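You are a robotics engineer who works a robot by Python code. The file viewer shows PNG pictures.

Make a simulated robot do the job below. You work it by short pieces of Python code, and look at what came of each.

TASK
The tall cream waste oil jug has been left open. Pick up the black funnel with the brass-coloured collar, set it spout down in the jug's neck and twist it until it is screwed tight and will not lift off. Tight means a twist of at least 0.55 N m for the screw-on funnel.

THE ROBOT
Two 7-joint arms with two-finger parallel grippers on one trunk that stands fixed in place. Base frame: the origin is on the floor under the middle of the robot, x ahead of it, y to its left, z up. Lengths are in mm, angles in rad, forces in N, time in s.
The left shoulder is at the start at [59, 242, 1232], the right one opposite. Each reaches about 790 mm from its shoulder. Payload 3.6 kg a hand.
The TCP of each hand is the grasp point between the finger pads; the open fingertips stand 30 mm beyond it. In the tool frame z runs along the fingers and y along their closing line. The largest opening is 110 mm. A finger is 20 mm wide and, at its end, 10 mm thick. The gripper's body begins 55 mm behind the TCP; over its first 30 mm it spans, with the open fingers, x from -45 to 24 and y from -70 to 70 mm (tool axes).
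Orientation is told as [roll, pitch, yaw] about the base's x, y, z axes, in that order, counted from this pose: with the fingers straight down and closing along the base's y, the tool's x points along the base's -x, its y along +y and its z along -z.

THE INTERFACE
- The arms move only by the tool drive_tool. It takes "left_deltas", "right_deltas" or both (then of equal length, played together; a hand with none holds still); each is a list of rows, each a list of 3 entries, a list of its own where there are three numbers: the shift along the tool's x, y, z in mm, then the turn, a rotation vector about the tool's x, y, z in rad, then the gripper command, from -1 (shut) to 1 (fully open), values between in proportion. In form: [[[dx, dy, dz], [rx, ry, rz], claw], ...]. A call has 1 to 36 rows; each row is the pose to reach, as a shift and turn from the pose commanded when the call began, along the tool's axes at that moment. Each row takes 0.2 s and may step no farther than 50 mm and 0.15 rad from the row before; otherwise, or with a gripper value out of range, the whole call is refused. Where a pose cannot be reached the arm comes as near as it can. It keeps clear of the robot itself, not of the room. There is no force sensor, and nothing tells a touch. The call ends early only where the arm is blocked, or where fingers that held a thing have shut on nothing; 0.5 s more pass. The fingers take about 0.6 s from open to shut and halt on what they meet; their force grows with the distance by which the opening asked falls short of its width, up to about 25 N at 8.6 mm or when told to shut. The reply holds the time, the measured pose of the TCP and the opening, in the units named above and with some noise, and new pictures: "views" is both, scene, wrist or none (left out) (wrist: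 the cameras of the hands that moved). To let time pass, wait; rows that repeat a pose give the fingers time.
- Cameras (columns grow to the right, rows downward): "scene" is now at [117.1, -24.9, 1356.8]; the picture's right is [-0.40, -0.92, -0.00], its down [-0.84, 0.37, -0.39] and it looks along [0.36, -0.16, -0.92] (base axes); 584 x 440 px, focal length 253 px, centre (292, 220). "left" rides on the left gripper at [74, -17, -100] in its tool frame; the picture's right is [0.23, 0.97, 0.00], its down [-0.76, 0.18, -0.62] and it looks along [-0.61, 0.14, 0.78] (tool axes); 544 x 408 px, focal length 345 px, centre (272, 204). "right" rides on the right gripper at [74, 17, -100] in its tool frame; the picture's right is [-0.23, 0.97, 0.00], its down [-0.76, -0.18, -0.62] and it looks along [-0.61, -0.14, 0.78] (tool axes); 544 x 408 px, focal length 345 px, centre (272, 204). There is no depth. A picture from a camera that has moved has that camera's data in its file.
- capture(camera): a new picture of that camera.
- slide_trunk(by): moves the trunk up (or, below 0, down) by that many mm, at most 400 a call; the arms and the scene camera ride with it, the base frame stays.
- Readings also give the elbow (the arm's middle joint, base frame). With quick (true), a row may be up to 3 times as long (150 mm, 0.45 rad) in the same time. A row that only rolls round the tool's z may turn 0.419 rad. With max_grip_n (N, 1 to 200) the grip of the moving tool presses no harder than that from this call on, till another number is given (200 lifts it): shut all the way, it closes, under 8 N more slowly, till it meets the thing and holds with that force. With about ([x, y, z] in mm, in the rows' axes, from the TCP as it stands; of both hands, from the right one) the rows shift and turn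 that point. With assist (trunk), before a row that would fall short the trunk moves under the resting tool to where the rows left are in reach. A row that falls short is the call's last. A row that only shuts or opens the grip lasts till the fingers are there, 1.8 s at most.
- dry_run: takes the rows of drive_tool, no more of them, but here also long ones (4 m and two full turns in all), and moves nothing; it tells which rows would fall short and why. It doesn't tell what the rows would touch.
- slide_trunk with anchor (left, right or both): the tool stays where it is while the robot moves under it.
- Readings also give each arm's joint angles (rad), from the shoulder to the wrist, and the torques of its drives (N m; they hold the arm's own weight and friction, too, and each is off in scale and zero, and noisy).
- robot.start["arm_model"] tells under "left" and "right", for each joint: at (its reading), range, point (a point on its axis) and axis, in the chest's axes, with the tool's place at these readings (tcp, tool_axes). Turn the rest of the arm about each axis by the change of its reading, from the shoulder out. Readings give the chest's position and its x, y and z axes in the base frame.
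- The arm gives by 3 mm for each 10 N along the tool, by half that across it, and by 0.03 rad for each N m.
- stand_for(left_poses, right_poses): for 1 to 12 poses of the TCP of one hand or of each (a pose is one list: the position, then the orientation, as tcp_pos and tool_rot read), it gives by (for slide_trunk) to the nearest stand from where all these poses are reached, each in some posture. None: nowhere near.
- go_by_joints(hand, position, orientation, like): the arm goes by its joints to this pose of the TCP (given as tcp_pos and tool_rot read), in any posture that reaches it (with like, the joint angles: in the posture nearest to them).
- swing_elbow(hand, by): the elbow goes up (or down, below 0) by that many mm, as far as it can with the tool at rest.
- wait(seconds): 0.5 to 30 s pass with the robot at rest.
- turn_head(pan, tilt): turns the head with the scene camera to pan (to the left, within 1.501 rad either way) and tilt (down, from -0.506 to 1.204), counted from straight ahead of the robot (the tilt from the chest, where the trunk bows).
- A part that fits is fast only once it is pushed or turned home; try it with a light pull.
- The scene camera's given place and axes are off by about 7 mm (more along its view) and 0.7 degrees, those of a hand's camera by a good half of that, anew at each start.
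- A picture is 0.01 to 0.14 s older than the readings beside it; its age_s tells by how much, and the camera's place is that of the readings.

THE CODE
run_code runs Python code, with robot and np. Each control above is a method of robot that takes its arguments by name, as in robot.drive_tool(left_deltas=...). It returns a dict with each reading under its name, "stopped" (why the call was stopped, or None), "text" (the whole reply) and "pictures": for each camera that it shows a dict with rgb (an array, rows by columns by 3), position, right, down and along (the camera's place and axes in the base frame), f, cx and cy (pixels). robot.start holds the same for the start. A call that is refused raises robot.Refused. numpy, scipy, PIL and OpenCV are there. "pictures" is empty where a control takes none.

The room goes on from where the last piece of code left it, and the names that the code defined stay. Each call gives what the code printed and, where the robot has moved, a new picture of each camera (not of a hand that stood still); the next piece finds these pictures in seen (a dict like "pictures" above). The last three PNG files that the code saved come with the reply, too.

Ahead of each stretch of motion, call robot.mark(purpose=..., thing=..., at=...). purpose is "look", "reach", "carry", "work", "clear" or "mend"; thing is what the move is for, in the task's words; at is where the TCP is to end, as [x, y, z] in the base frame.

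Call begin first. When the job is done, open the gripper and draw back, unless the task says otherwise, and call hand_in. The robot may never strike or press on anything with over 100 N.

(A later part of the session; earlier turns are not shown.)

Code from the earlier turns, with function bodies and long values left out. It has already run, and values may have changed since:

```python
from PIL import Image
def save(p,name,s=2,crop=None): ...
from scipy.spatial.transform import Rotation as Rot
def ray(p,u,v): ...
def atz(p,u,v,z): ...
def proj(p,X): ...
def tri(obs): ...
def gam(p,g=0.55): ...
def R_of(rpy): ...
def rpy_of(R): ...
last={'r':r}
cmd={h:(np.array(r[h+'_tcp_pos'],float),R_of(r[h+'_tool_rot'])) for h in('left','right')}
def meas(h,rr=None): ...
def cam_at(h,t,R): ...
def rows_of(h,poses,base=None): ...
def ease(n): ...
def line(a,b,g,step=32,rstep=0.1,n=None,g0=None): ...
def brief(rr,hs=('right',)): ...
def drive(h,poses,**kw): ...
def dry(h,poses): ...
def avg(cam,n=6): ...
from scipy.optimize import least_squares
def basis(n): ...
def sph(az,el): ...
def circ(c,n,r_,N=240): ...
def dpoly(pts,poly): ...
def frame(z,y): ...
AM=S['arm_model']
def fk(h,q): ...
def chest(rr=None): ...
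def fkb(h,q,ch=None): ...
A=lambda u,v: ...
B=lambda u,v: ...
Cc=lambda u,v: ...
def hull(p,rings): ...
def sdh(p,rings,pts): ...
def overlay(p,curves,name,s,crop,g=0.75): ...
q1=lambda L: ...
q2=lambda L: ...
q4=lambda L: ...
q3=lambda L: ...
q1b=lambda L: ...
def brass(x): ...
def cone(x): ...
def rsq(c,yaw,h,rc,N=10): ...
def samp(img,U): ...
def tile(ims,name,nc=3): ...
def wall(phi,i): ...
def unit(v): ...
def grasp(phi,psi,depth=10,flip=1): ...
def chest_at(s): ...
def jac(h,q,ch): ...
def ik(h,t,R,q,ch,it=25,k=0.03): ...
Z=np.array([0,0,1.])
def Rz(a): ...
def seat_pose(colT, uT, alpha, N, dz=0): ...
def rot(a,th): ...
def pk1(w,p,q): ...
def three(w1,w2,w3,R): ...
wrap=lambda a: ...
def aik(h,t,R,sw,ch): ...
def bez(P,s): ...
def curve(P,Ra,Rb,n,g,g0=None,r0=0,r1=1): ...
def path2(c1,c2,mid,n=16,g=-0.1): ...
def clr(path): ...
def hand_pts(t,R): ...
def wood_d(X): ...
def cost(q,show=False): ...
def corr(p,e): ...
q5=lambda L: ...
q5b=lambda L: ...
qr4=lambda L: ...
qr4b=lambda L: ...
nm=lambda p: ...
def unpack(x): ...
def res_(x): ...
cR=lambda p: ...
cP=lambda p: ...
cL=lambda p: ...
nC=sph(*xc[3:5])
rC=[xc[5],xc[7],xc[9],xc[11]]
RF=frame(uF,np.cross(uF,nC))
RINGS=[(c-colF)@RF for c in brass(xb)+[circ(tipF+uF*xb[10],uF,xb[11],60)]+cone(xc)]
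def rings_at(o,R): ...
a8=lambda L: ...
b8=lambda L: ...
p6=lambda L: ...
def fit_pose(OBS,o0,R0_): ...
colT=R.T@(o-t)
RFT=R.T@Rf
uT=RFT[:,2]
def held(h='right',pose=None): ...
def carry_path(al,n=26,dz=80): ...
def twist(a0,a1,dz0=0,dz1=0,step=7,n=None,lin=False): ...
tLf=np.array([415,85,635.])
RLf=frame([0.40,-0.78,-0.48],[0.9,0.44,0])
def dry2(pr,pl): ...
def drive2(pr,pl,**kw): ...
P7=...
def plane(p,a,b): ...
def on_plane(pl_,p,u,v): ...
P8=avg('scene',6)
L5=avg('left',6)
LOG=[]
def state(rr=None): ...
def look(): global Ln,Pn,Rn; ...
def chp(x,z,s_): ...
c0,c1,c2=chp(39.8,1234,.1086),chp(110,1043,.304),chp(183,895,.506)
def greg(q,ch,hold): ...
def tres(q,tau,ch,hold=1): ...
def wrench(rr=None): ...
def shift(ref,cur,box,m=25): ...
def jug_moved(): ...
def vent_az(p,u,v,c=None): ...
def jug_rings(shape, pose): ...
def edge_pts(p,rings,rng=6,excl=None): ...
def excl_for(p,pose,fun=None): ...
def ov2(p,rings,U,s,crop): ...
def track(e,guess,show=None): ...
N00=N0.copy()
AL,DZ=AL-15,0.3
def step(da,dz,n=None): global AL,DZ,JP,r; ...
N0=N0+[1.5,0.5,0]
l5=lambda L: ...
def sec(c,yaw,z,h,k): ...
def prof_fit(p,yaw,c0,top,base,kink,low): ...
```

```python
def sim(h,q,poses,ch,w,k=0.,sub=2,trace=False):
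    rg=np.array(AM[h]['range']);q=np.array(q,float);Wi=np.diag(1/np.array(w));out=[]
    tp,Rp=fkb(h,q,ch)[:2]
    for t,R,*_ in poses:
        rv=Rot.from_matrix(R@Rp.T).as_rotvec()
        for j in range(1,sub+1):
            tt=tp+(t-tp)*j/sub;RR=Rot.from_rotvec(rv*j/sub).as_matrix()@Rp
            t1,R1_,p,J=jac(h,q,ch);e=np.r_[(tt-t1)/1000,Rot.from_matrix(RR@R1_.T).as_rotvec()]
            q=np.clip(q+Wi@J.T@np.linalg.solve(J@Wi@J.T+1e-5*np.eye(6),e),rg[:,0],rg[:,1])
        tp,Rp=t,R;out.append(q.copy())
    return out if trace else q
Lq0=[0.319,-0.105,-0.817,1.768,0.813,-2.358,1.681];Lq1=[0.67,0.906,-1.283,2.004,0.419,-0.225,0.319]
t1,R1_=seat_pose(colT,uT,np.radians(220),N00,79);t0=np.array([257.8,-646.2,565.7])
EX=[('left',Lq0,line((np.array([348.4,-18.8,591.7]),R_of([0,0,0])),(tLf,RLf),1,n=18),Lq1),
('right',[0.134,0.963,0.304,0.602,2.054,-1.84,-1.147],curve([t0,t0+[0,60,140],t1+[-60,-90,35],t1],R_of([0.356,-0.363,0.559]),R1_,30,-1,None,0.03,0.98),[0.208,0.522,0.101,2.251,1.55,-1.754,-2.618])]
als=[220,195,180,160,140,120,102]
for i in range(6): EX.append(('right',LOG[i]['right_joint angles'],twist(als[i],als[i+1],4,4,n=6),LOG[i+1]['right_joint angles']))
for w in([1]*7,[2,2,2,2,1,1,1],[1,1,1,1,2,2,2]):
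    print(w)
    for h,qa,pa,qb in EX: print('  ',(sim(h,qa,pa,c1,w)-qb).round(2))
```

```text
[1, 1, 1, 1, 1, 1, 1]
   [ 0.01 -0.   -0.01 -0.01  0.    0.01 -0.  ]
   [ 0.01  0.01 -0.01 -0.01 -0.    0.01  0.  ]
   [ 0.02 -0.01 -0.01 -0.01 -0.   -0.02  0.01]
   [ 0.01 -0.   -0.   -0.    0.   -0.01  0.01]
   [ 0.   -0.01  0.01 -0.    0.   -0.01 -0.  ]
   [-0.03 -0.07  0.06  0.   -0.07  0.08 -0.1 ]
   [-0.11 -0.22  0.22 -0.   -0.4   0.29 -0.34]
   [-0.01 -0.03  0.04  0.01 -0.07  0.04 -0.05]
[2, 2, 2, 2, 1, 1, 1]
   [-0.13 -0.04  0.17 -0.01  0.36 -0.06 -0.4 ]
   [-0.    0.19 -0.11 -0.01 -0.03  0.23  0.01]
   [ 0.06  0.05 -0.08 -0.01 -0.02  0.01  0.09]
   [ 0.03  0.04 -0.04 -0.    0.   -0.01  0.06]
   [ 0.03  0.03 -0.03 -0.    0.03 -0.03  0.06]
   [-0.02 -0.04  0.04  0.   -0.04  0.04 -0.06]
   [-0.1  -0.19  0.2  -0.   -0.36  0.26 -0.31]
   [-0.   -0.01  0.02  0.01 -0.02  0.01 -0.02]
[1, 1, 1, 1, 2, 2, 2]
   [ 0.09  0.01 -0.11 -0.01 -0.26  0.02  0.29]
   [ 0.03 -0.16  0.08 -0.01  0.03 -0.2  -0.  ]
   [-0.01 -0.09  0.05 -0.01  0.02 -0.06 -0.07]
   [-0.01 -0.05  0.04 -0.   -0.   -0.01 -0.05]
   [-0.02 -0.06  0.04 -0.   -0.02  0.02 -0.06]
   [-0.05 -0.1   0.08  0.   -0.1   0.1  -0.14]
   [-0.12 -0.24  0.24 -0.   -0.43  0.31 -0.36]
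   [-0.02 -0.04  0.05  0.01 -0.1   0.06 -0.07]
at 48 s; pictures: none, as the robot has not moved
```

```python
KCf=[c[:-1].mean(0) for c in RINGS[5:]];nCf=RF.T@nC;yF=np.array([0,1.,0]);upF=np.cross(nCf,yF);upF*=np.sign(upF[2])
def wallf(phi,i): return KCf[i]+rC[i]*(upF*np.cos(phi)+yF*np.sin(phi))
SURF=np.array([wallf(ph,i)+(wallf(ph,i+1)-wallf(ph,i))*s_ for ph in np.linspace(0,2*np.pi,120,endpoint=False) for i,n_ in((0,4),(1,14),(2,6)) for s_ in np.linspace(0,1,n_,endpoint=False)]+list(np.vstack(RINGS[2:5])))
def boxd(X,lo,hi): return np.linalg.norm(np.maximum(0,np.maximum(np.array(lo)-X,X-np.array(hi))),axis=1).min()
def hand_clear(h,t,R,w,X):
    X=(X-t)@R;cy=17 if h=='right' else -17
    return dict(f1=boxd(X,[-10,w/2,-55],[10,w/2+14,30]),f2=boxd(X,[-10,-w/2-14,-55],[10,-w/2,30]),body=boxd(X,[-24,-70,-112],[24,70,-55]),blk=boxd(X,[-45,-22,-112],[0,22,-55]),cam=boxd(X,[60,cy-20,-128],[98,cy+20,-88]),wr=boxd(X,[-42,-42,-200],[42,42,-112]))
def rd(d): return {k:round(float(v)) for k,v in d.items()}
def grasp2(phi,depth=8):
    p0,p1,p2=wallf(phi,0),wallf(phi,1),wallf(phi,2);pe=p1+unit(p2-p1)*17;g=unit(pe-p0)
    tg=-upF*np.sin(phi)+yF*np.cos(phi);n=unit(np.cross(g,tg));n*=np.sign(n@(p0-KCf[0]))
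    z=unit(-Z+n*n[2]);return p0+g*17-n*0.7-z*12,frame(z,-n),n
# where the present pinch sits on the funnel
print('present pinch',RFT.T@(-colT),RFT.T@[0,1,0],RFT.T@[0,0,1])
for ph in(35,45,50,55,60):
    t,R,n=grasp2(np.radians(ph));print(ph,t.round(1),n.round(2),(t-190*R[:,2]).round(),rd(hand_clear('right',t,R,44,SURF)))
t,R=meas('right');Fo=t+R@colT;lam=np.arctan2(*(R@RFT)[1::-1,0]);Fo[2]=N0[2]+3.2;print(Fo,np.degrees(lam))
g2t,g2R,_=grasp2(np.radians(52));tG2=Fo+Rz(lam)@g2t;RG2=Rz(lam)@g2R;print(tG2,rpy_of(RG2))
SW=Fo+SURF@Rz(lam).T
def about(pose,c,da,dz=0): return c+Rz(da)@(pose[0]-c)+Z*dz,Rz(da)@pose[1]
for sl in(-310,):
  for sw in(1.2,1.5,1.8,2.1):
    for q in aik('right',tG2,RG2,sw,chest_at(sl)):
        if q[5]<0 and q[1]<1.57:
            print(sl,sw,q.round(2),fkb('right',q,chest_at(sl))[2][3].round())
            tr=sim('right',q,[about((tG2,RG2),N0,-np.radians(a)) for a in range(5,301,5)],chest_at(sl),[1]*7,trace=True)
            for qq in tr[11::12]: print('      ',qq.round(2),fkb('right',qq,chest_at(sl))[2][3].round())
```

```text
present pinch [76.506 42.352 70.485] [-0.514  0.797 -0.318] [-0.391 -0.548 -0.74 ]
35 [ 39.8  10.3 124.2] [-0.86  0.47  0.2 ] [ 74.  -9. 310.] {'f1': 20, 'f2': 20, 'body': 39, 'blk': 37, 'cam': 100, 'wr': 94}
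45 [ 43.8  20.4 117.7] [-0.8   0.58  0.13] [ 64.   6. 306.] {'f1': 19, 'f2': 20, 'body': 34, 'blk': 31, 'cam': 99, 'wr': 88}
50 [ 46.2  25.  114. ] [-0.77  0.63  0.09] [ 59.  15. 303.] {'f1': 19, 'f2': 20, 'body': 32, 'blk': 28, 'cam': 99, 'wr': 85}
55 [ 48.8  29.3 109.9] [-0.74  0.67  0.04] [ 54.  24. 300.] {'f1': 18, 'f2': 20, 'body': 30, 'blk': 25, 'cam': 99, 'wr': 82}
60 [ 51.6  33.2 105.6] [-0.7   0.71 -0.01] [ 50.  34. 296.] {'f1': 18, 'f2': 20, 'body': 28, 'blk': 23, 'cam': 98, 'wr': 79}
[ 554.347 -204.616  603.5  ] 24.37480837767329
[ 586.295 -160.728  715.886] [-0.067  0.    -1.853]
-310 1.2 [ 1.69  0.61 -1.13  1.79  2.29 -2.38 -2.43] [ 443. -397.  832.]
       [ 1.76  0.76 -1.21  1.77  2.18 -2.13 -1.69] [ 422. -437.  855.]
       [ 1.83  0.97 -1.33  1.97  2.11 -1.96 -0.72] [ 380. -484.  880.]
       [ 1.98  1.04 -1.52  2.2   2.08 -1.91  0.49] [ 367. -496.  904.]
       [ 2.15  0.86 -1.72  2.23  2.14 -1.86  1.71] [ 409. -459.  934.]
       [ 2.27  0.66 -1.87  2.02  2.21 -1.69  2.63] [ 443. -411.  965.]
-310 1.5 [ 1.96  0.66 -1.49  1.79  2.23 -1.99 -2.65] [ 447. -411.  895.]
       [ 2.06  0.8  -1.61  1.77  2.18 -1.8  -1.85] [ 424. -444.  916.]
       [ 2.18  0.98 -1.77  1.97  2.1  -1.67 -0.85] [ 382. -484.  936.]
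       [ 2.34  1.01 -1.94  2.2   2.04 -1.64  0.38] [ 369. -491.  959.]
       [ 2.47  0.79 -2.09  2.23  2.1  -1.54  1.57] [ 408. -444.  999.]
       [ 2.54  0.55 -2.2   2.02  2.25 -1.36  2.44] [ 438. -384. 1032.]
-310 1.8 [ 2.25  0.64 -1.86  1.79  2.25 -1.66 -2.83] [ 448. -406.  959.]
       [ 2.37  0.74 -2.03  1.77  2.24 -1.48 -2.02] [ 425. -432.  980.]
       [ 2.57  0.87 -2.27  1.97  2.14 -1.32 -1.01] [ 385. -465. 1007.]
       [ 2.77  0.8  -2.49  2.2   2.04 -1.19  0.19] [ 372. -454. 1050.]
       [ 2.85  0.49 -2.57  2.23  2.15 -0.98  1.28] [ 399. -373. 1102.]
       [ 2.83  0.26 -2.57  2.02  2.47 -0.91  2.07] [ 419. -307. 1113.]
-310 2.1 [ 2.49  0.54 -2.19  1.79  2.34 -1.36 -3.02] [ 445. -382. 1019.]
       [ 2.63  0.57 -2.44  1.77  2.39 -1.15 -2.26] [ 425. -395. 1046.]
       [ 2.8   0.67 -2.57  1.97  2.25 -1.   -1.22] [ 388. -422. 1071.]
       [ 2.85  0.73 -2.57  2.2   2.06 -1.07  0.13] [ 372. -437. 1072.]
       [ 2.86  0.48 -2.57  2.23  2.15 -0.98  1.27] [ 399. -372. 1103.]
       [ 2.83  0.26 -2.57  2.02  2.47 -0.91  2.07] [ 419. -307. 1113.]
at 48 s; pictures: none, as the robot has not moved
```

```python
tA,RA=seat_pose(colT,uT,np.radians(AL),N0,3.7);qA=np.array(last['r']['right_joint angles'])
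upw=unit(Z-RA[:,1]*RA[2,1]);print(upw,-RA[:,2])
tW=tA+np.array([-35,12,100.])
paW=curve([tA,tA+upw*45+np.array([-4,8,0]),tW],RA,RA,6,-0.1)
tr=sim('right',qA,paW,chest(),[1]*7,trace=True)
for (t,R,g),q in zip(paW,tr): print(t.round(),rd(hand_clear('right',t,R,49,SW)),q.round(2))
dry('right',[(tA,RA,-0.1)]+paW)
qW=tr[-1];tP2=tG2+Z*128
for sw in(1.4,):
    qT=[q for q in aik('right',tP2,RG2,sw,chest()) if q[5]<0 and q[1]<1.57][0];print(qT)
    for s_ in np.linspace(0,1,11):
        t,R,p,_=fkb('right',qW+(qT-qW)*s_);print(t.round(),rpy_of(R).round(2),rd(hand_clear('right',t,R,49,SW)),p[3].round(),p[5].round())
```

```text
[-0.266  0.175  0.948] [0.136 0.659 0.74 ]
[ 603. -131.  685.] {'f1': 19, 'f2': 25, 'body': 46, 'blk': 49, 'cam': 81, 'wr': 102} [ 1.18 -0.4  -0.04  0.57  0.05 -2.4   0.33]
[ 597. -127.  701.] {'f1': 21, 'f2': 20, 'body': 59, 'blk': 61, 'cam': 97, 'wr': 116} [ 1.13 -0.4  -0.01  0.71  0.04 -2.51  0.33]
[ 590. -123.  721.] {'f1': 25, 'f2': 13, 'body': 75, 'blk': 76, 'cam': 117, 'wr': 132} [ 1.08 -0.4   0.01  0.85  0.04 -2.63  0.33]
[ 582. -122.  742.] {'f1': 32, 'f2': 10, 'body': 91, 'blk': 91, 'cam': 137, 'wr': 148} [ 1.04 -0.4   0.03  0.98  0.04 -2.74  0.33]
[ 576. -122.  761.] {'f1': 41, 'f2': 22, 'body': 105, 'blk': 105, 'cam': 154, 'wr': 162} [ 1.02 -0.4   0.05  1.08  0.04 -2.83  0.33]
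[ 571. -122.  774.] {'f1': 49, 'f2': 31, 'body': 114, 'blk': 113, 'cam': 167, 'wr': 170} [ 1.01 -0.4   0.05  1.14  0.05 -2.86  0.34]
every row is in reach
[ 1.737  0.549 -1.374  1.513  2.231 -2.112 -2.754]
[ 577. -212.  766.] [-0.54  0.68  0.53] {'f1': 26, 'f2': 17, 'body': 51, 'blk': 47, 'cam': 129, 'wr': 100} [ 336. -121.  837.] [617. -75. 892.]
[ 620. -205.  792.] [-0.38  0.62  0.94] {'f1': 11, 'f2': 48, 'body': 82, 'blk': 89, 'cam': 148, 'wr': 137} [ 356. -144.  847.] [624. -81. 936.]
[ 655. -192.  821.] [-0.28  0.58  1.35] {'f1': 51, 'f2': 100, 'body': 110, 'blk': 125, 'cam': 175, 'wr': 169} [ 375. -169.  859.] [626. -83. 974.]
[ 680. -175.  848.] [-0.2   0.57  1.78] {'f1': 90, 'f2': 144, 'body': 137, 'blk': 152, 'cam': 208, 'wr': 194} [ 390. -194.  873.] [ 623.  -84. 1005.]
[ 693. -156.  868.] [-0.08  0.57  2.23] {'f1': 122, 'f2': 170, 'body': 160, 'blk': 171, 'cam': 240, 'wr': 212} [ 403. -220.  889.] [ 618.  -84. 1028.]
[ 696. -139.  880.] [0.06 0.54 2.69] {'f1': 144, 'f2': 178, 'body': 181, 'blk': 182, 'cam': 265, 'wr': 226} [ 413. -246.  907.] [ 613.  -86. 1042.]
[ 689. -128.  882.] [0.19 0.45 3.14] {'f1': 154, 'f2': 170, 'body': 196, 'blk': 187, 'cam': 279, 'wr': 235} [ 419. -273.  926.] [ 608.  -92. 1050.]
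[ 673. -125.  876.] [ 0.25  0.3  -2.76] {'f1': 150, 'f2': 149, 'body': 197, 'blk': 185, 'cam': 277, 'wr': 237} [ 422. -300.  946.] [ 604. -101. 1052.]
[ 650. -130.  865.] [ 0.22  0.15 -2.43] {'f1': 130, 'f2': 120, 'body': 184, 'blk': 176, 'cam': 257, 'wr': 232} [ 421. -326.  966.] [ 602. -116. 1049.]
[ 620. -143.  853.] [ 0.11  0.03 -2.13] {'f1': 103, 'f2': 95, 'body': 171, 'blk': 167, 'cam': 233, 'wr': 224} [ 416. -353.  986.] [ 600. -137. 1042.]
[ 586. -161.  844.] [-0.07  0.   -1.85] {'f1': 76, 'f2': 87, 'body': 156, 'blk': 155, 'cam': 211, 'wr': 211} [ 407. -380. 1004.] [ 599. -164. 1033.]
at 48 s; pictures: scene
```

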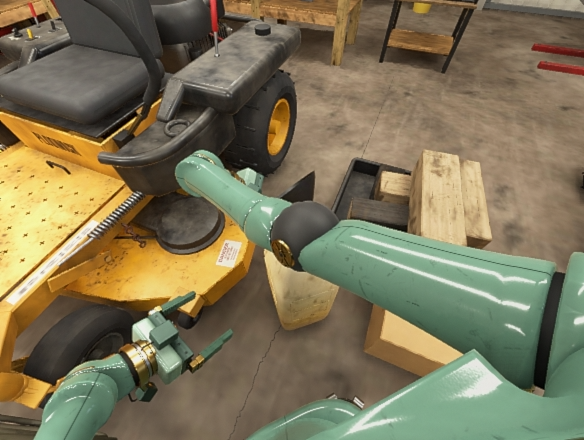

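```python
def sim(h,q,poses,ch,w=None,sub=3,trace=False):
    rg=np.array(AM[h]['range']);q=np.array(q,float);out=[];tp,Rp=fkb(h,q,ch)[:2]
    for t,R,*_ in poses:
        rv=Rot.from_matrix(R@Rp.T).as_rotvec()
        for j in list(range(1,sub+1))+[sub]:
            tt=tp+(t-tp)*j/sub;RR=Rot.from_rotvec(rv*j/sub).as_matrix()@Rp
            t1,R1_,p,J=jac(h,q,ch);e=np.r_[(tt-t1)/1000,Rot.from_matrix(RR@R1_.T).as_rotvec()];fr=np.ones(7)
            for _k in range(3):
                Jf=J*fr;dq=Jf.T@np.linalg.solve(Jf@Jf.T+1e-5*np.eye(6),e);bad=((q+dq<rg[:,0])|(q+dq>rg[:,1]))&(fr>0)
                if not bad.any(): break
                fr[bad]=0
            q=q+dq
        tp,Rp=t,R;out.append(q.copy())
    return out if trace else q
tW=tA+np.array([-45,35,135.])
paW=curve([tA,tA+np.array([-10,20,50]),tW],RA,RA,7,-0.1)
tr=sim('right',qA,paW,chest(),trace=True)
for (t,R,g),q in zip(paW,tr): print(t.round(),rd(hand_clear('right',t,R,49,SW)),q.round(2),np.linalg.norm(fkb('right',q)[0]-t).round(1))
dry('right',[(tA,RA,-0.1)]+paW)
def jpath(qa,qb):
    m=1e9
    for s_ in np.linspace(0,1,21):
        t,R,p,_=fkb('right',qa+(qb-qa)*s_);m=min(m,min(hand_clear('right',t,R,49,SW).values()))
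    return m
print(jpath(tr[-1],qT))
```

```text
[ 604. -131.  684.] {'f1': 18, 'f2': 26, 'body': 46, 'blk': 49, 'cam': 81, 'wr': 103} [ 1.2  -0.4  -0.08  0.53  0.1  -2.4   0.35] 0.0
[ 600. -125.  700.] {'f1': 19, 'f2': 22, 'body': 60, 'blk': 62, 'cam': 97, 'wr': 117} [ 1.16 -0.4  -0.14  0.65  0.24 -2.55  0.42] 0.0
[ 594. -119.  721.] {'f1': 24, 'f2': 16, 'body': 79, 'blk': 80, 'cam': 119, 'wr': 136} [ 1.13 -0.4  -0.19  0.77  0.45 -2.79  0.58] 0.0
[ 586. -112.  746.] {'f1': 35, 'f2': 18, 'body': 101, 'blk': 101, 'cam': 144, 'wr': 158} [ 1.21 -0.4  -0.21  0.68  0.51 -2.79  0.61] 21.7
[ 577. -107.  771.] {'f1': 53, 'f2': 38, 'body': 122, 'blk': 122, 'cam': 170, 'wr': 179} [ 1.33 -0.4  -0.3   0.53  0.67 -2.79  0.69] 41.9
[ 568. -102.  793.] {'f1': 72, 'f2': 58, 'body': 140, 'blk': 140, 'cam': 193, 'wr': 197} [ 1.47 -0.4  -0.52  0.37  0.99 -2.79  0.78] 55.5
[561. -99. 809.] {'f1': 87, 'f2': 73, 'body': 154, 'blk': 153, 'cam': 209, 'wr': 210} [ 1.51 -0.4  -0.55  0.35  1.03 -2.79  0.78] 66.0
every row is in reach
67.37976144005657
at 48 s; pictures: scene
```

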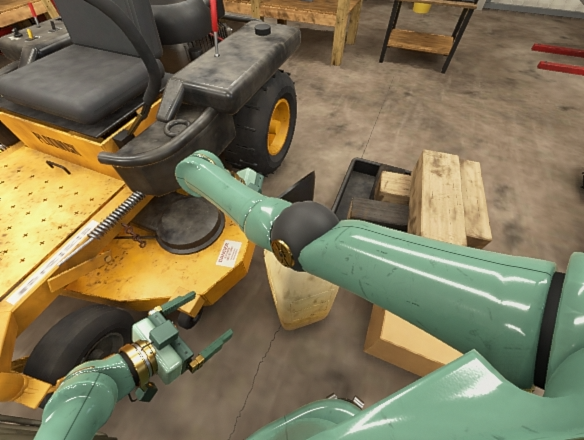

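```python
for yaw,tW in((1.0,np.array([600,-135,795.])),(1.4,np.array([600,-135,795.]))):
    RW=R_of([-0.05,0.1,yaw])
    paW=curve([tA,tA+np.array([-8,14,55]),tW],RA,RW,9,-0.1)
    tr=sim('right',qA,paW,chest(),trace=True)
    for (t,R,g),q in zip(paW,tr): print(t.round(),rd(hand_clear('right',t,R,49,SW)),q.round(2),np.linalg.norm(fkb('right',q)[0]-t).round(1),fkb('right',q)[2][3].round())
    dry('right',[(tA,RA,-0.1)]+paW);print(jpath(tr[-1],qT))
```

```text
[ 605. -132.  682.] {'f1': 17, 'f2': 27, 'body': 42, 'blk': 46, 'cam': 76, 'wr': 99} [ 1.16 -0.4  -0.05  0.62  0.07 -2.39  0.29] 0.0 [ 363. -118.  871.]
[ 604. -130.  693.] {'f1': 17, 'f2': 27, 'body': 50, 'blk': 54, 'cam': 84, 'wr': 106} [ 1.1  -0.4  -0.06  0.78  0.15 -2.47  0.26] 0.0 [ 353. -118.  858.]
[ 603. -129.  707.] {'f1': 16, 'f2': 27, 'body': 59, 'blk': 64, 'cam': 93, 'wr': 115} [ 1.06 -0.4  -0.06  0.93  0.25 -2.55  0.25] 0.0 [ 346. -118.  849.]
[ 601. -128.  724.] {'f1': 17, 'f2': 26, 'body': 70, 'blk': 75, 'cam': 104, 'wr': 126} [ 1.04 -0.4  -0.05  1.07  0.36 -2.65  0.25] 0.0 [ 341. -118.  844.]
[ 600. -128.  741.] {'f1': 20, 'f2': 26, 'body': 82, 'blk': 87, 'cam': 115, 'wr': 137} [ 1.03 -0.4  -0.03  1.18  0.51 -2.76  0.28] 0.0 [ 339. -118.  841.]
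[ 600. -129.  758.] {'f1': 27, 'f2': 28, 'body': 93, 'blk': 99, 'cam': 126, 'wr': 149} [ 1.03 -0.4   0.01  1.25  0.64 -2.85  0.31] 3.7 [ 341. -119.  843.]
[ 600. -131.  773.] {'f1': 35, 'f2': 34, 'body': 104, 'blk': 110, 'cam': 136, 'wr': 159} [ 1.06 -0.4   0.06  1.28  0.68 -2.85  0.26] 13.1 [ 345. -121.  847.]
[ 600. -133.  786.] {'f1': 44, 'f2': 41, 'body': 113, 'blk': 119, 'cam': 145, 'wr': 167} [ 1.08 -0.4   0.1   1.29  0.71 -2.85  0.23] 20.8 [ 350. -122.  852.]
[ 600. -135.  795.] {'f1': 50, 'f2': 47, 'body': 119, 'blk': 126, 'cam': 151, 'wr': 173} [ 1.1  -0.4   0.14  1.29  0.73 -2.85  0.21] 26.3 [ 354. -123.  856.]
every row is in reach
33.9724237667094
[ 605. -132.  682.] {'f1': 17, 'f2': 28, 'body': 42, 'blk': 46, 'cam': 76, 'wr': 98} [ 1.15 -0.4  -0.06  0.64  0.07 -2.39  0.26] 0.0 [ 361. -118.  868.]
[ 604. -130.  693.] {'f1': 17, 'f2': 28, 'body': 50, 'blk': 54, 'cam': 83, 'wr': 106} [ 1.08 -0.4  -0.08  0.82  0.13 -2.46  0.18] 0.0 [ 349. -117.  853.]
[ 603. -129.  707.] {'f1': 16, 'f2': 29, 'body': 59, 'blk': 63, 'cam': 92, 'wr': 115} [ 1.03 -0.4  -0.08  0.99  0.21 -2.52  0.1 ] 0.0 [ 339. -117.  843.]
[ 601. -128.  724.] {'f1': 16, 'f2': 30, 'body': 70, 'blk': 74, 'cam': 103, 'wr': 126} [ 1.   -0.4  -0.08  1.13  0.3  -2.59  0.02] 0.0 [ 333. -117.  836.]
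[ 600. -128.  741.] {'f1': 17, 'f2': 31, 'body': 82, 'blk': 86, 'cam': 113, 'wr': 137} [ 0.99 -0.4  -0.06  1.24  0.42 -2.68 -0.03] 0.0 [ 331. -118.  833.]
[ 600. -129.  758.] {'f1': 22, 'f2': 35, 'body': 93, 'blk': 98, 'cam': 124, 'wr': 148} [ 0.99 -0.4  -0.03  1.33  0.58 -2.79 -0.04] 0.0 [ 331. -118.  834.]
[ 600. -131.  773.] {'f1': 30, 'f2': 42, 'body': 104, 'blk': 110, 'cam': 134, 'wr': 159} [ 1.01 -0.4   0.02  1.37  0.66 -2.83 -0.1 ] 7.0 [ 336. -120.  838.]
[ 600. -133.  786.] {'f1': 38, 'f2': 49, 'body': 113, 'blk': 119, 'cam': 142, 'wr': 167} [ 1.04 -0.4   0.07  1.37  0.7  -2.83 -0.17] 15.8 [ 342. -121.  843.]
[ 600. -135.  795.] {'f1': 45, 'f2': 55, 'body': 120, 'blk': 126, 'cam': 148, 'wr': 173} [ 1.06 -0.4   0.11  1.37  0.72 -2.83 -0.22] 22.2 [ 347. -122.  848.]
every row is in reach
29.468413727039056
at 48 s; pictures: scene
```

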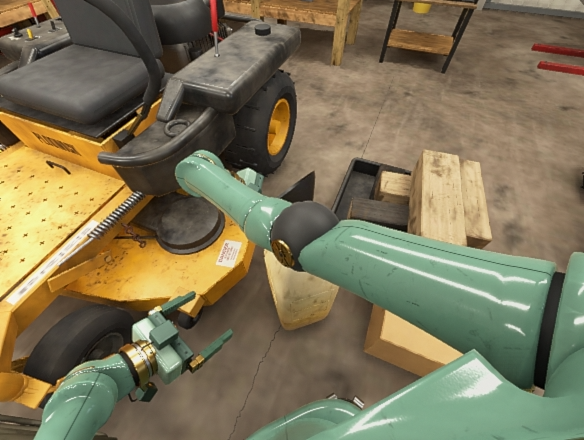

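```python
out=[]
for tW in([600,-100,745],[620,-95,740],[590,-85,750],[610,-75,735],[625,-80,750]):
  for rpy in([-0.05,0.1,1.2],[-0.2,0.3,1.2],[-0.05,0.2,1.7],[0.05,0.35,1.7]):
    tW=np.array(tW,float);RW=R_of(rpy);pa=curve([tA,tA+np.array([-3,18,40]),tW],RA,RW,9,-0.1);tr=sim('right',qA,pa,chest(),trace=True,sub=2)
    c_=min(min(hand_clear('right',t,R,49,SW).values()) for t,R,g in pa)
    print(tW,rpy,round(c_),round(jpath(tr[-1],qT)),tr[-1].round(2),np.min([q[3] for q in tr]).round(2))
```

```text
[ 600. -100.  745.] [-0.05, 0.1, 1.2] 18 32 [ 0.98 -0.4  -0.01  1.33  0.72 -2.73  0.03] 0.61
[ 600. -100.  745.] [-0.2, 0.3, 1.2] 18 33 [ 0.96 -0.4  -0.15  1.29  0.46 -2.63 -0.03] 0.59
[ 600. -100.  745.] [-0.05, 0.2, 1.7] 15 26 [ 0.94 -0.4  -0.08  1.37  0.57 -2.64 -0.54] 0.62
[ 600. -100.  745.] [0.05, 0.35, 1.7] 16 27 [ 1.02 -0.4  -0.13  1.2   0.6  -2.77 -0.37] 0.58
[620. -95. 740.] [-0.05, 0.1, 1.2] 18 35 [ 1.05 -0.4   0.03  1.2   0.58 -2.56 -0.08] 0.61
[620. -95. 740.] [-0.2, 0.3, 1.2] 16 28 [ 1.03 -0.4  -0.13  1.15  0.38 -2.5  -0.1 ] 0.58
[620. -95. 740.] [-0.05, 0.2, 1.7] 11 22 [ 1.01 -0.39 -0.07  1.23  0.51 -2.51 -0.59] 0.62
[620. -95. 740.] [0.05, 0.35, 1.7] 11 23 [ 1.1  -0.4  -0.1   1.04  0.47 -2.58 -0.48] 0.58
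[590. -85. 750.] [-0.05, 0.1, 1.2] 18 38 [ 0.97 -0.4  -0.07  1.36  0.84 -2.84  0.18] 0.61
[590. -85. 750.] [-0.2, 0.3, 1.2] 18 40 [ 0.95 -0.4  -0.22  1.32  0.61 -2.76  0.13] 0.59
[590. -85. 750.] [-0.05, 0.2, 1.7] 18 45 [ 0.93 -0.4  -0.14  1.39  0.69 -2.75 -0.4 ] 0.62
[590. -85. 750.] [0.05, 0.35, 1.7] 18 42 [ 1.01 -0.4  -0.18  1.2   0.73 -2.86 -0.23] 0.58
[610. -75. 735.] [-0.05, 0.1, 1.2] 18 44 [ 1.02 -0.4  -0.05  1.2   0.65 -2.59  0.01] 0.61
[610. -75. 735.] [-0.2, 0.3, 1.2] 18 46 [ 1.01 -0.4  -0.21  1.15  0.46 -2.54  0.01] 0.58
[610. -75. 735.] [-0.05, 0.2, 1.7] 16 39 [ 0.99 -0.4  -0.12  1.24  0.54 -2.52 -0.53] 0.62
[610. -75. 735.] [0.05, 0.35, 1.7] 17 38 [ 1.08 -0.4  -0.18  1.04  0.57 -2.63 -0.36] 0.58
[625. -80. 750.] [-0.05, 0.1, 1.2] 18 53 [ 1.1  -0.4  -0.01  1.14  0.63 -2.58 -0.01] 0.61
[625. -80. 750.] [-0.2, 0.3, 1.2] 16 46 [ 1.08 -0.4  -0.17  1.09  0.46 -2.53 -0.01] 0.58
[625. -80. 750.] [-0.05, 0.2, 1.7] 13 39 [ 1.06 -0.4  -0.08  1.18  0.53 -2.52 -0.55] 0.62
[625. -80. 750.] [0.05, 0.35, 1.7] 14 41 [ 1.15 -0.4  -0.14  0.97  0.55 -2.61 -0.4 ] 0.58
at 48 s; pictures: none, as the robot has not moved
```

```python
tW=np.array([618,-80,750.]);RW=R_of([-0.05,0.1,1.2])
paW=curve([tA,tA+np.array([-3,18,40]),tW],RA,RW,9,-0.1)
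d_=dry('right',[(tA,RA,-1),(tA,RA,-0.1)]+paW)
if 'every row' in d_['text']:
    robot.mark(purpose="clear",thing="black funnel with the brass-coloured collar",at=tW.tolist())
    r=drive('right',[(tA,RA,-1),(tA,RA,-0.1)]+paW)
    print('joint path clearance',jpath(np.array(r['right_joint angles']),qT))
    Rn=avg('right',3);Pn=avg('scene',4);Ln=avg('left',4);RW_,PW_,LW_=Rn,Pn,Ln
    FR=rings_at(Fo,Rz(lam))
    overlay(cR(Rn),FR,'a.png',2,(0,0,544,408),.75);overlay(cL(Ln),FR[2:],'b.png',4,(160,60,400,280),.8)
```

```text
every row is in reach
clock 50.4 stopped None
right [618.1, -79.8, 751.7] [-0.054, 0.102, 1.201] w 49.9 
 q [1.066, -0.417, -0.012, 1.194, 0.641, -2.621, 0.005] 
 tau [14.45, -5.27, -1.78, 5.7, -0.21, -0.01, -0.03] elbow [345.4, -112.1, 850.8]
chest [109.6, 0.4, 1043.9] [0.9527, 0.0, -0.304] [-157.0, 606.0]
joint path clearance 54.755445858728756
at 50 s; pictures: scene, right, a.png, b.png
```

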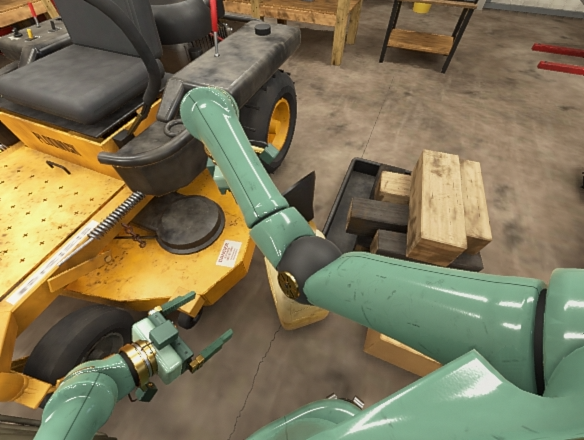

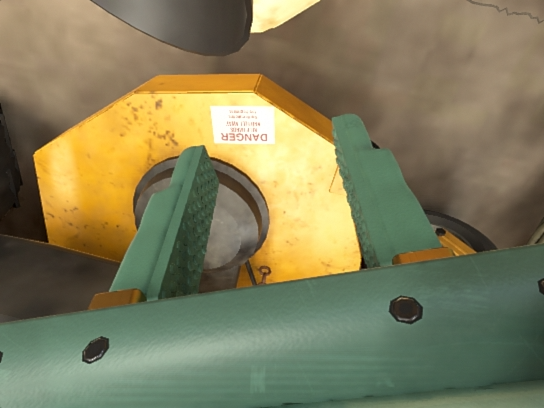

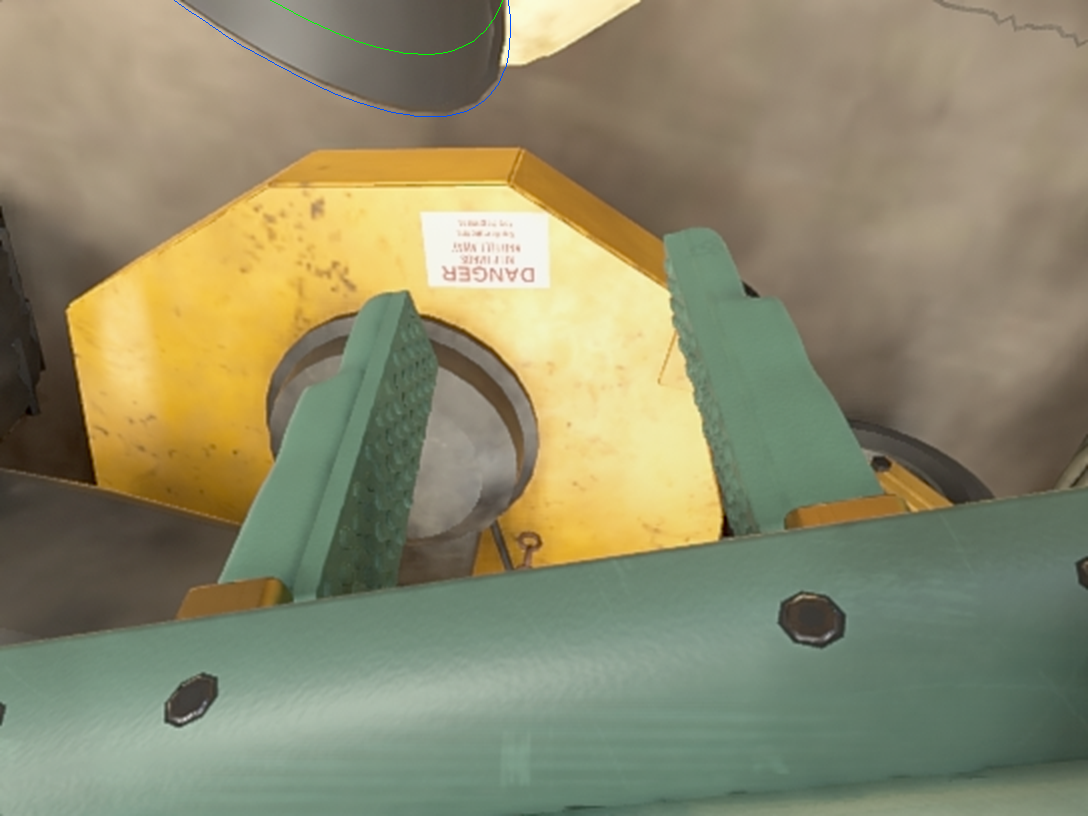

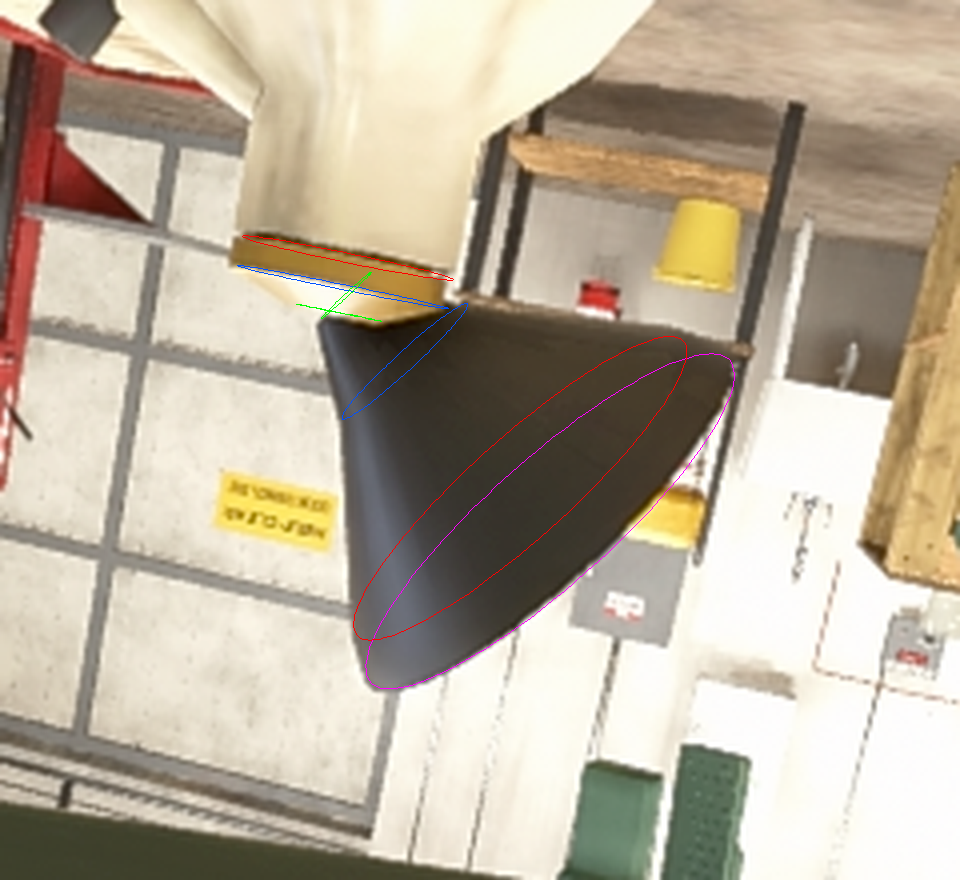

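```python
JYAW=0.08-np.radians(8.8)
def left_grip(c,yaw,d=18,z0=551,tilt=0.02):
    e=np.array([-np.sin(yaw),np.cos(yaw),0]);z=unit(-e+Z*tilt)
    return np.array([c[0],c[1],z0])+e*d,frame(z,np.cross(z,-Z))
tJ,RJ=left_grip(Fo,JYAW);print(tJ,rpy_of(RJ),RJ)
def jh(z): return np.interp(z,[25,383,430,534.3,559.5,601],[108.5,110.3,103,52.2,29.2,29])
def jug_surf(c,yaw): return np.vstack([rsq([c[0],c[1],z],yaw,jh(z),0.38*jh(z),16) for z in np.arange(380,601,3)])
JS=jug_surf(Fo,JYAW)
WASH=np.vstack([np.linspace(a,b,15) for a,b in[([312,450,870],[247,505,534]),([312,450,870],[420,620,900]),([396,500,700],[330,420,500]),([330,420,500],[330,420,350]),([430,520,700],[360,430,500])]])
def arm_clear(q,ch):
    p=fkb('left',q,ch)[2];X=np.r_[np.linspace(p[1],p[3],10),np.linspace(p[3],p[5],10)];return np.linalg.norm(X[:,None]-WASH,axis=-1).min().round(),p[3].round()
for by in(-125,):
    q=np.array(last['r']['left_joint angles']);tl,Rl=cmd['left']
    for s_ in np.linspace(0,1,11)[1:]: q=sim('left',q,[(tl+Z*by*s_,Rl)],chest_at(-190+by*s_))
    ch=chest_at(-190+by);print(q.round(2),arm_clear(q,ch))
    tl=tl+Z*by;tJp=tJ-RJ[:,2]*70+Z*4
    pa=curve([tl,tJp-RJ[:,2]*60,tJp],Rl,RJ,10,1)+line((tJp,RJ),(tJ,RJ),1,n=4)
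    for (t,R,g),qq in zip(pa,sim('left',q,pa,ch,trace=True)): print(t.round(),qq.round(2),*arm_clear(qq,ch),rd(hand_clear('left',t,R,110,JS)),round(min(hand_clear('left',t,R,110,SW).values())))
print([round(min(hand_clear('left',tJ,RJ,92,Fo-Z*2+SURF@Rz(np.radians(a)).T).values())) for a in range(24,-300,-20)])
```

```text
[ 555.67  -186.664  551.   ] [-3.142 -1.551  1.497] [[-0.001  0.997 -0.074]
 [-0.02  -0.074 -0.997]
 [-1.     0.     0.02 ]]
[ 0.05  0.51 -0.39  2.13  1.24 -0.77 -0.75] (np.float64(179.0), array([ 94., 384., 647.]))
[433.  69. 517.] [ 0.15  0.48 -0.43  2.08  1.29 -0.8  -0.75] 175.0 [117. 375. 636.] {'f1': 181, 'f2': 166, 'body': 249, 'blk': 249, 'cam': 288, 'wr': 306} 256
[456.  46. 523.] [ 0.26  0.44 -0.49  2.01  1.36 -0.84 -0.77] 171.0 [148. 363. 624.] {'f1': 160, 'f2': 143, 'body': 225, 'blk': 227, 'cam': 261, 'wr': 282} 226
[481.  19. 530.] [ 0.39  0.39 -0.54  1.91  1.46 -0.87 -0.82] 167.0 [182. 346. 615.] {'f1': 137, 'f2': 118, 'body': 199, 'blk': 203, 'cam': 230, 'wr': 254} 192
[505.  -9. 537.] [ 0.51  0.32 -0.58  1.78  1.59 -0.9  -0.91] 173.0 [217. 325. 610.] {'f1': 112, 'f2': 94, 'body': 173, 'blk': 179, 'cam': 199, 'wr': 225} 157
[526. -36. 543.] [ 0.61  0.24 -0.6   1.63  1.74 -0.96 -1.02] 179.0 [248. 300. 609.] {'f1': 88, 'f2': 72, 'body': 149, 'blk': 156, 'cam': 168, 'wr': 200} 124
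[543. -61. 547.] [ 0.69  0.16 -0.6   1.48  1.88 -1.04 -1.13] 189.0 [274. 275. 611.] {'f1': 65, 'f2': 53, 'body': 128, 'blk': 136, 'cam': 140, 'wr': 176} 97
[553. -81. 550.] [ 0.76  0.08 -0.59  1.33  2.   -1.12 -1.23] 205.0 [295. 251. 616.] {'f1': 46, 'f2': 38, 'body': 110, 'blk': 120, 'cam': 117, 'wr': 157} 77
[559. -97. 552.] [ 0.82  0.02 -0.58  1.19  2.1  -1.21 -1.31] 223.0 [311. 231. 623.] {'f1': 33, 'f2': 28, 'body': 96, 'blk': 107, 'cam': 99, 'wr': 141} 64
[ 561. -109.  553.] [ 0.86 -0.03 -0.57  1.07  2.17 -1.29 -1.38] 235.0 [323. 216. 629.] {'f1': 23, 'f2': 21, 'body': 86, 'blk': 97, 'cam': 85, 'wr': 130} 57
[ 561. -117.  554.] [ 0.89 -0.07 -0.56  0.99  2.23 -1.35 -1.42] 236.0 [332. 205. 635.] {'f1': 18, 'f2': 18, 'body': 79, 'blk': 90, 'cam': 75, 'wr': 121} 53
[ 560. -131.  553.] [ 0.9  -0.1  -0.57  0.95  2.21 -1.33 -1.44] 238.0 [334. 194. 638.] {'f1': 11, 'f2': 11, 'body': 66, 'blk': 77, 'cam': 62, 'wr': 108} 50
[ 558. -152.  552.] [ 0.92 -0.15 -0.57  0.89  2.19 -1.31 -1.47] 241.0 [338. 179. 643.] {'f1': 8, 'f2': 8, 'body': 47, 'blk': 58, 'cam': 42, 'wr': 89} 47
[ 557. -173.  552.] [ 0.95 -0.21 -0.57  0.81  2.18 -1.29 -1.52] 242.0 [342. 162. 650.] {'f1': 7, 'f2': 7, 'body': 27, 'blk': 38, 'cam': 23, 'wr': 70} 46
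[ 556. -187.  551.] [ 0.97 -0.25 -0.57  0.76  2.17 -1.27 -1.55] 243.0 [346. 151. 656.] {'f1': 6, 'f2': 6, 'body': 15, 'blk': 26, 'cam': 10, 'wr': 57} 41
[41, 41, 41, 41, 41, 41, 41, 41, 41, 41, 32, 24, 14, 11, 10, 10, 20]
at 50 s; pictures: none, as the robot has not moved
```

```python
tP2=tG2+Z*165
qT=[q for q in aik('right',tP2,RG2,1.35,chest()) if q[5]<0 and q[1]<1.57][0];print(qT,jpath(np.array(last['r']['right_joint angles']),qT))
robot.mark(purpose="reach",thing="black funnel with the brass-coloured collar",at=tG2.tolist())
r=robot.go_by_joints(hand='right',position=tP2.tolist(),orientation=rpy_of(RG2).tolist(),like=qT.tolist());last['r']=r;brief(r)
if r['stopped'] is None and r['right_joint angles'][6]<-2:
    r=robot.slide_trunk(by=-125);last['r']=r;brief(r,('left','right'))
for h in cmd: cmd[h]=meas(h)
Rn=avg('right',3);Pn=avg('scene',4);Ln=avg('left',4)
overlay(cR(Rn),FR,'a.png',2,(0,0,544,408),.7);overlay(cL(Ln),FR[2:]+[sec(Fo,JYAW,z,jh(z),.38) for z in(430,534.3,559.5)],'b.png',2,(0,0,544,408),1);overlay(cP(Pn),FR[2:],'c.png',5,(230,120,430,320),.8)
```

```text
[ 1.77   0.538 -1.303  1.508  2.339 -2.256 -2.658] 54.755445858728756
clock 53.5 stopped None
right [585.4, -159.5, 880.9] [-0.068, 0.0, -1.851] w 49.9 
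 q [1.772, 0.538, -1.3, 1.511, 2.344, -2.26, -2.651] 
 tau [16.41, -0.67, 7.45, 0.49, 0.02, 0.03, -0.03] elbow [409.7, -378.5, 1015.4]
chest [110.2, 0.8, 1042.6] [0.9525, 0.0, -0.3044] [-157.0, 606.0]
clock 55.6 stopped None
left [412.3, 85.4, 512.1] [0.017, -1.072, -1.114] w 110.2 
 q [0.295, 0.805, -0.773, 2.136, 0.888, -0.414, -0.356] 
 tau [3.26, 4.13, 1.8, 3.76, 0.27, 0.77, -0.05] elbow [161.3, 453.7, 680.3]
right [587.0, -160.7, 757.5] [-0.064, 0.001, -1.854] w 49.9 
 q [1.948, 0.648, -1.3, 1.799, 2.403, -2.255, -2.47] 
 tau [14.23, -0.74, 7.44, 0.1, -0.04, 0.17, -0.1] elbow [449.9, -410.1, 886.8]
chest [170.5, -0.0, 918.7] [0.8815, 0.0, -0.4721] [-32.0, 731.0]
at 56 s; pictures: scene, right, left, a.png, b.png, c.png
```

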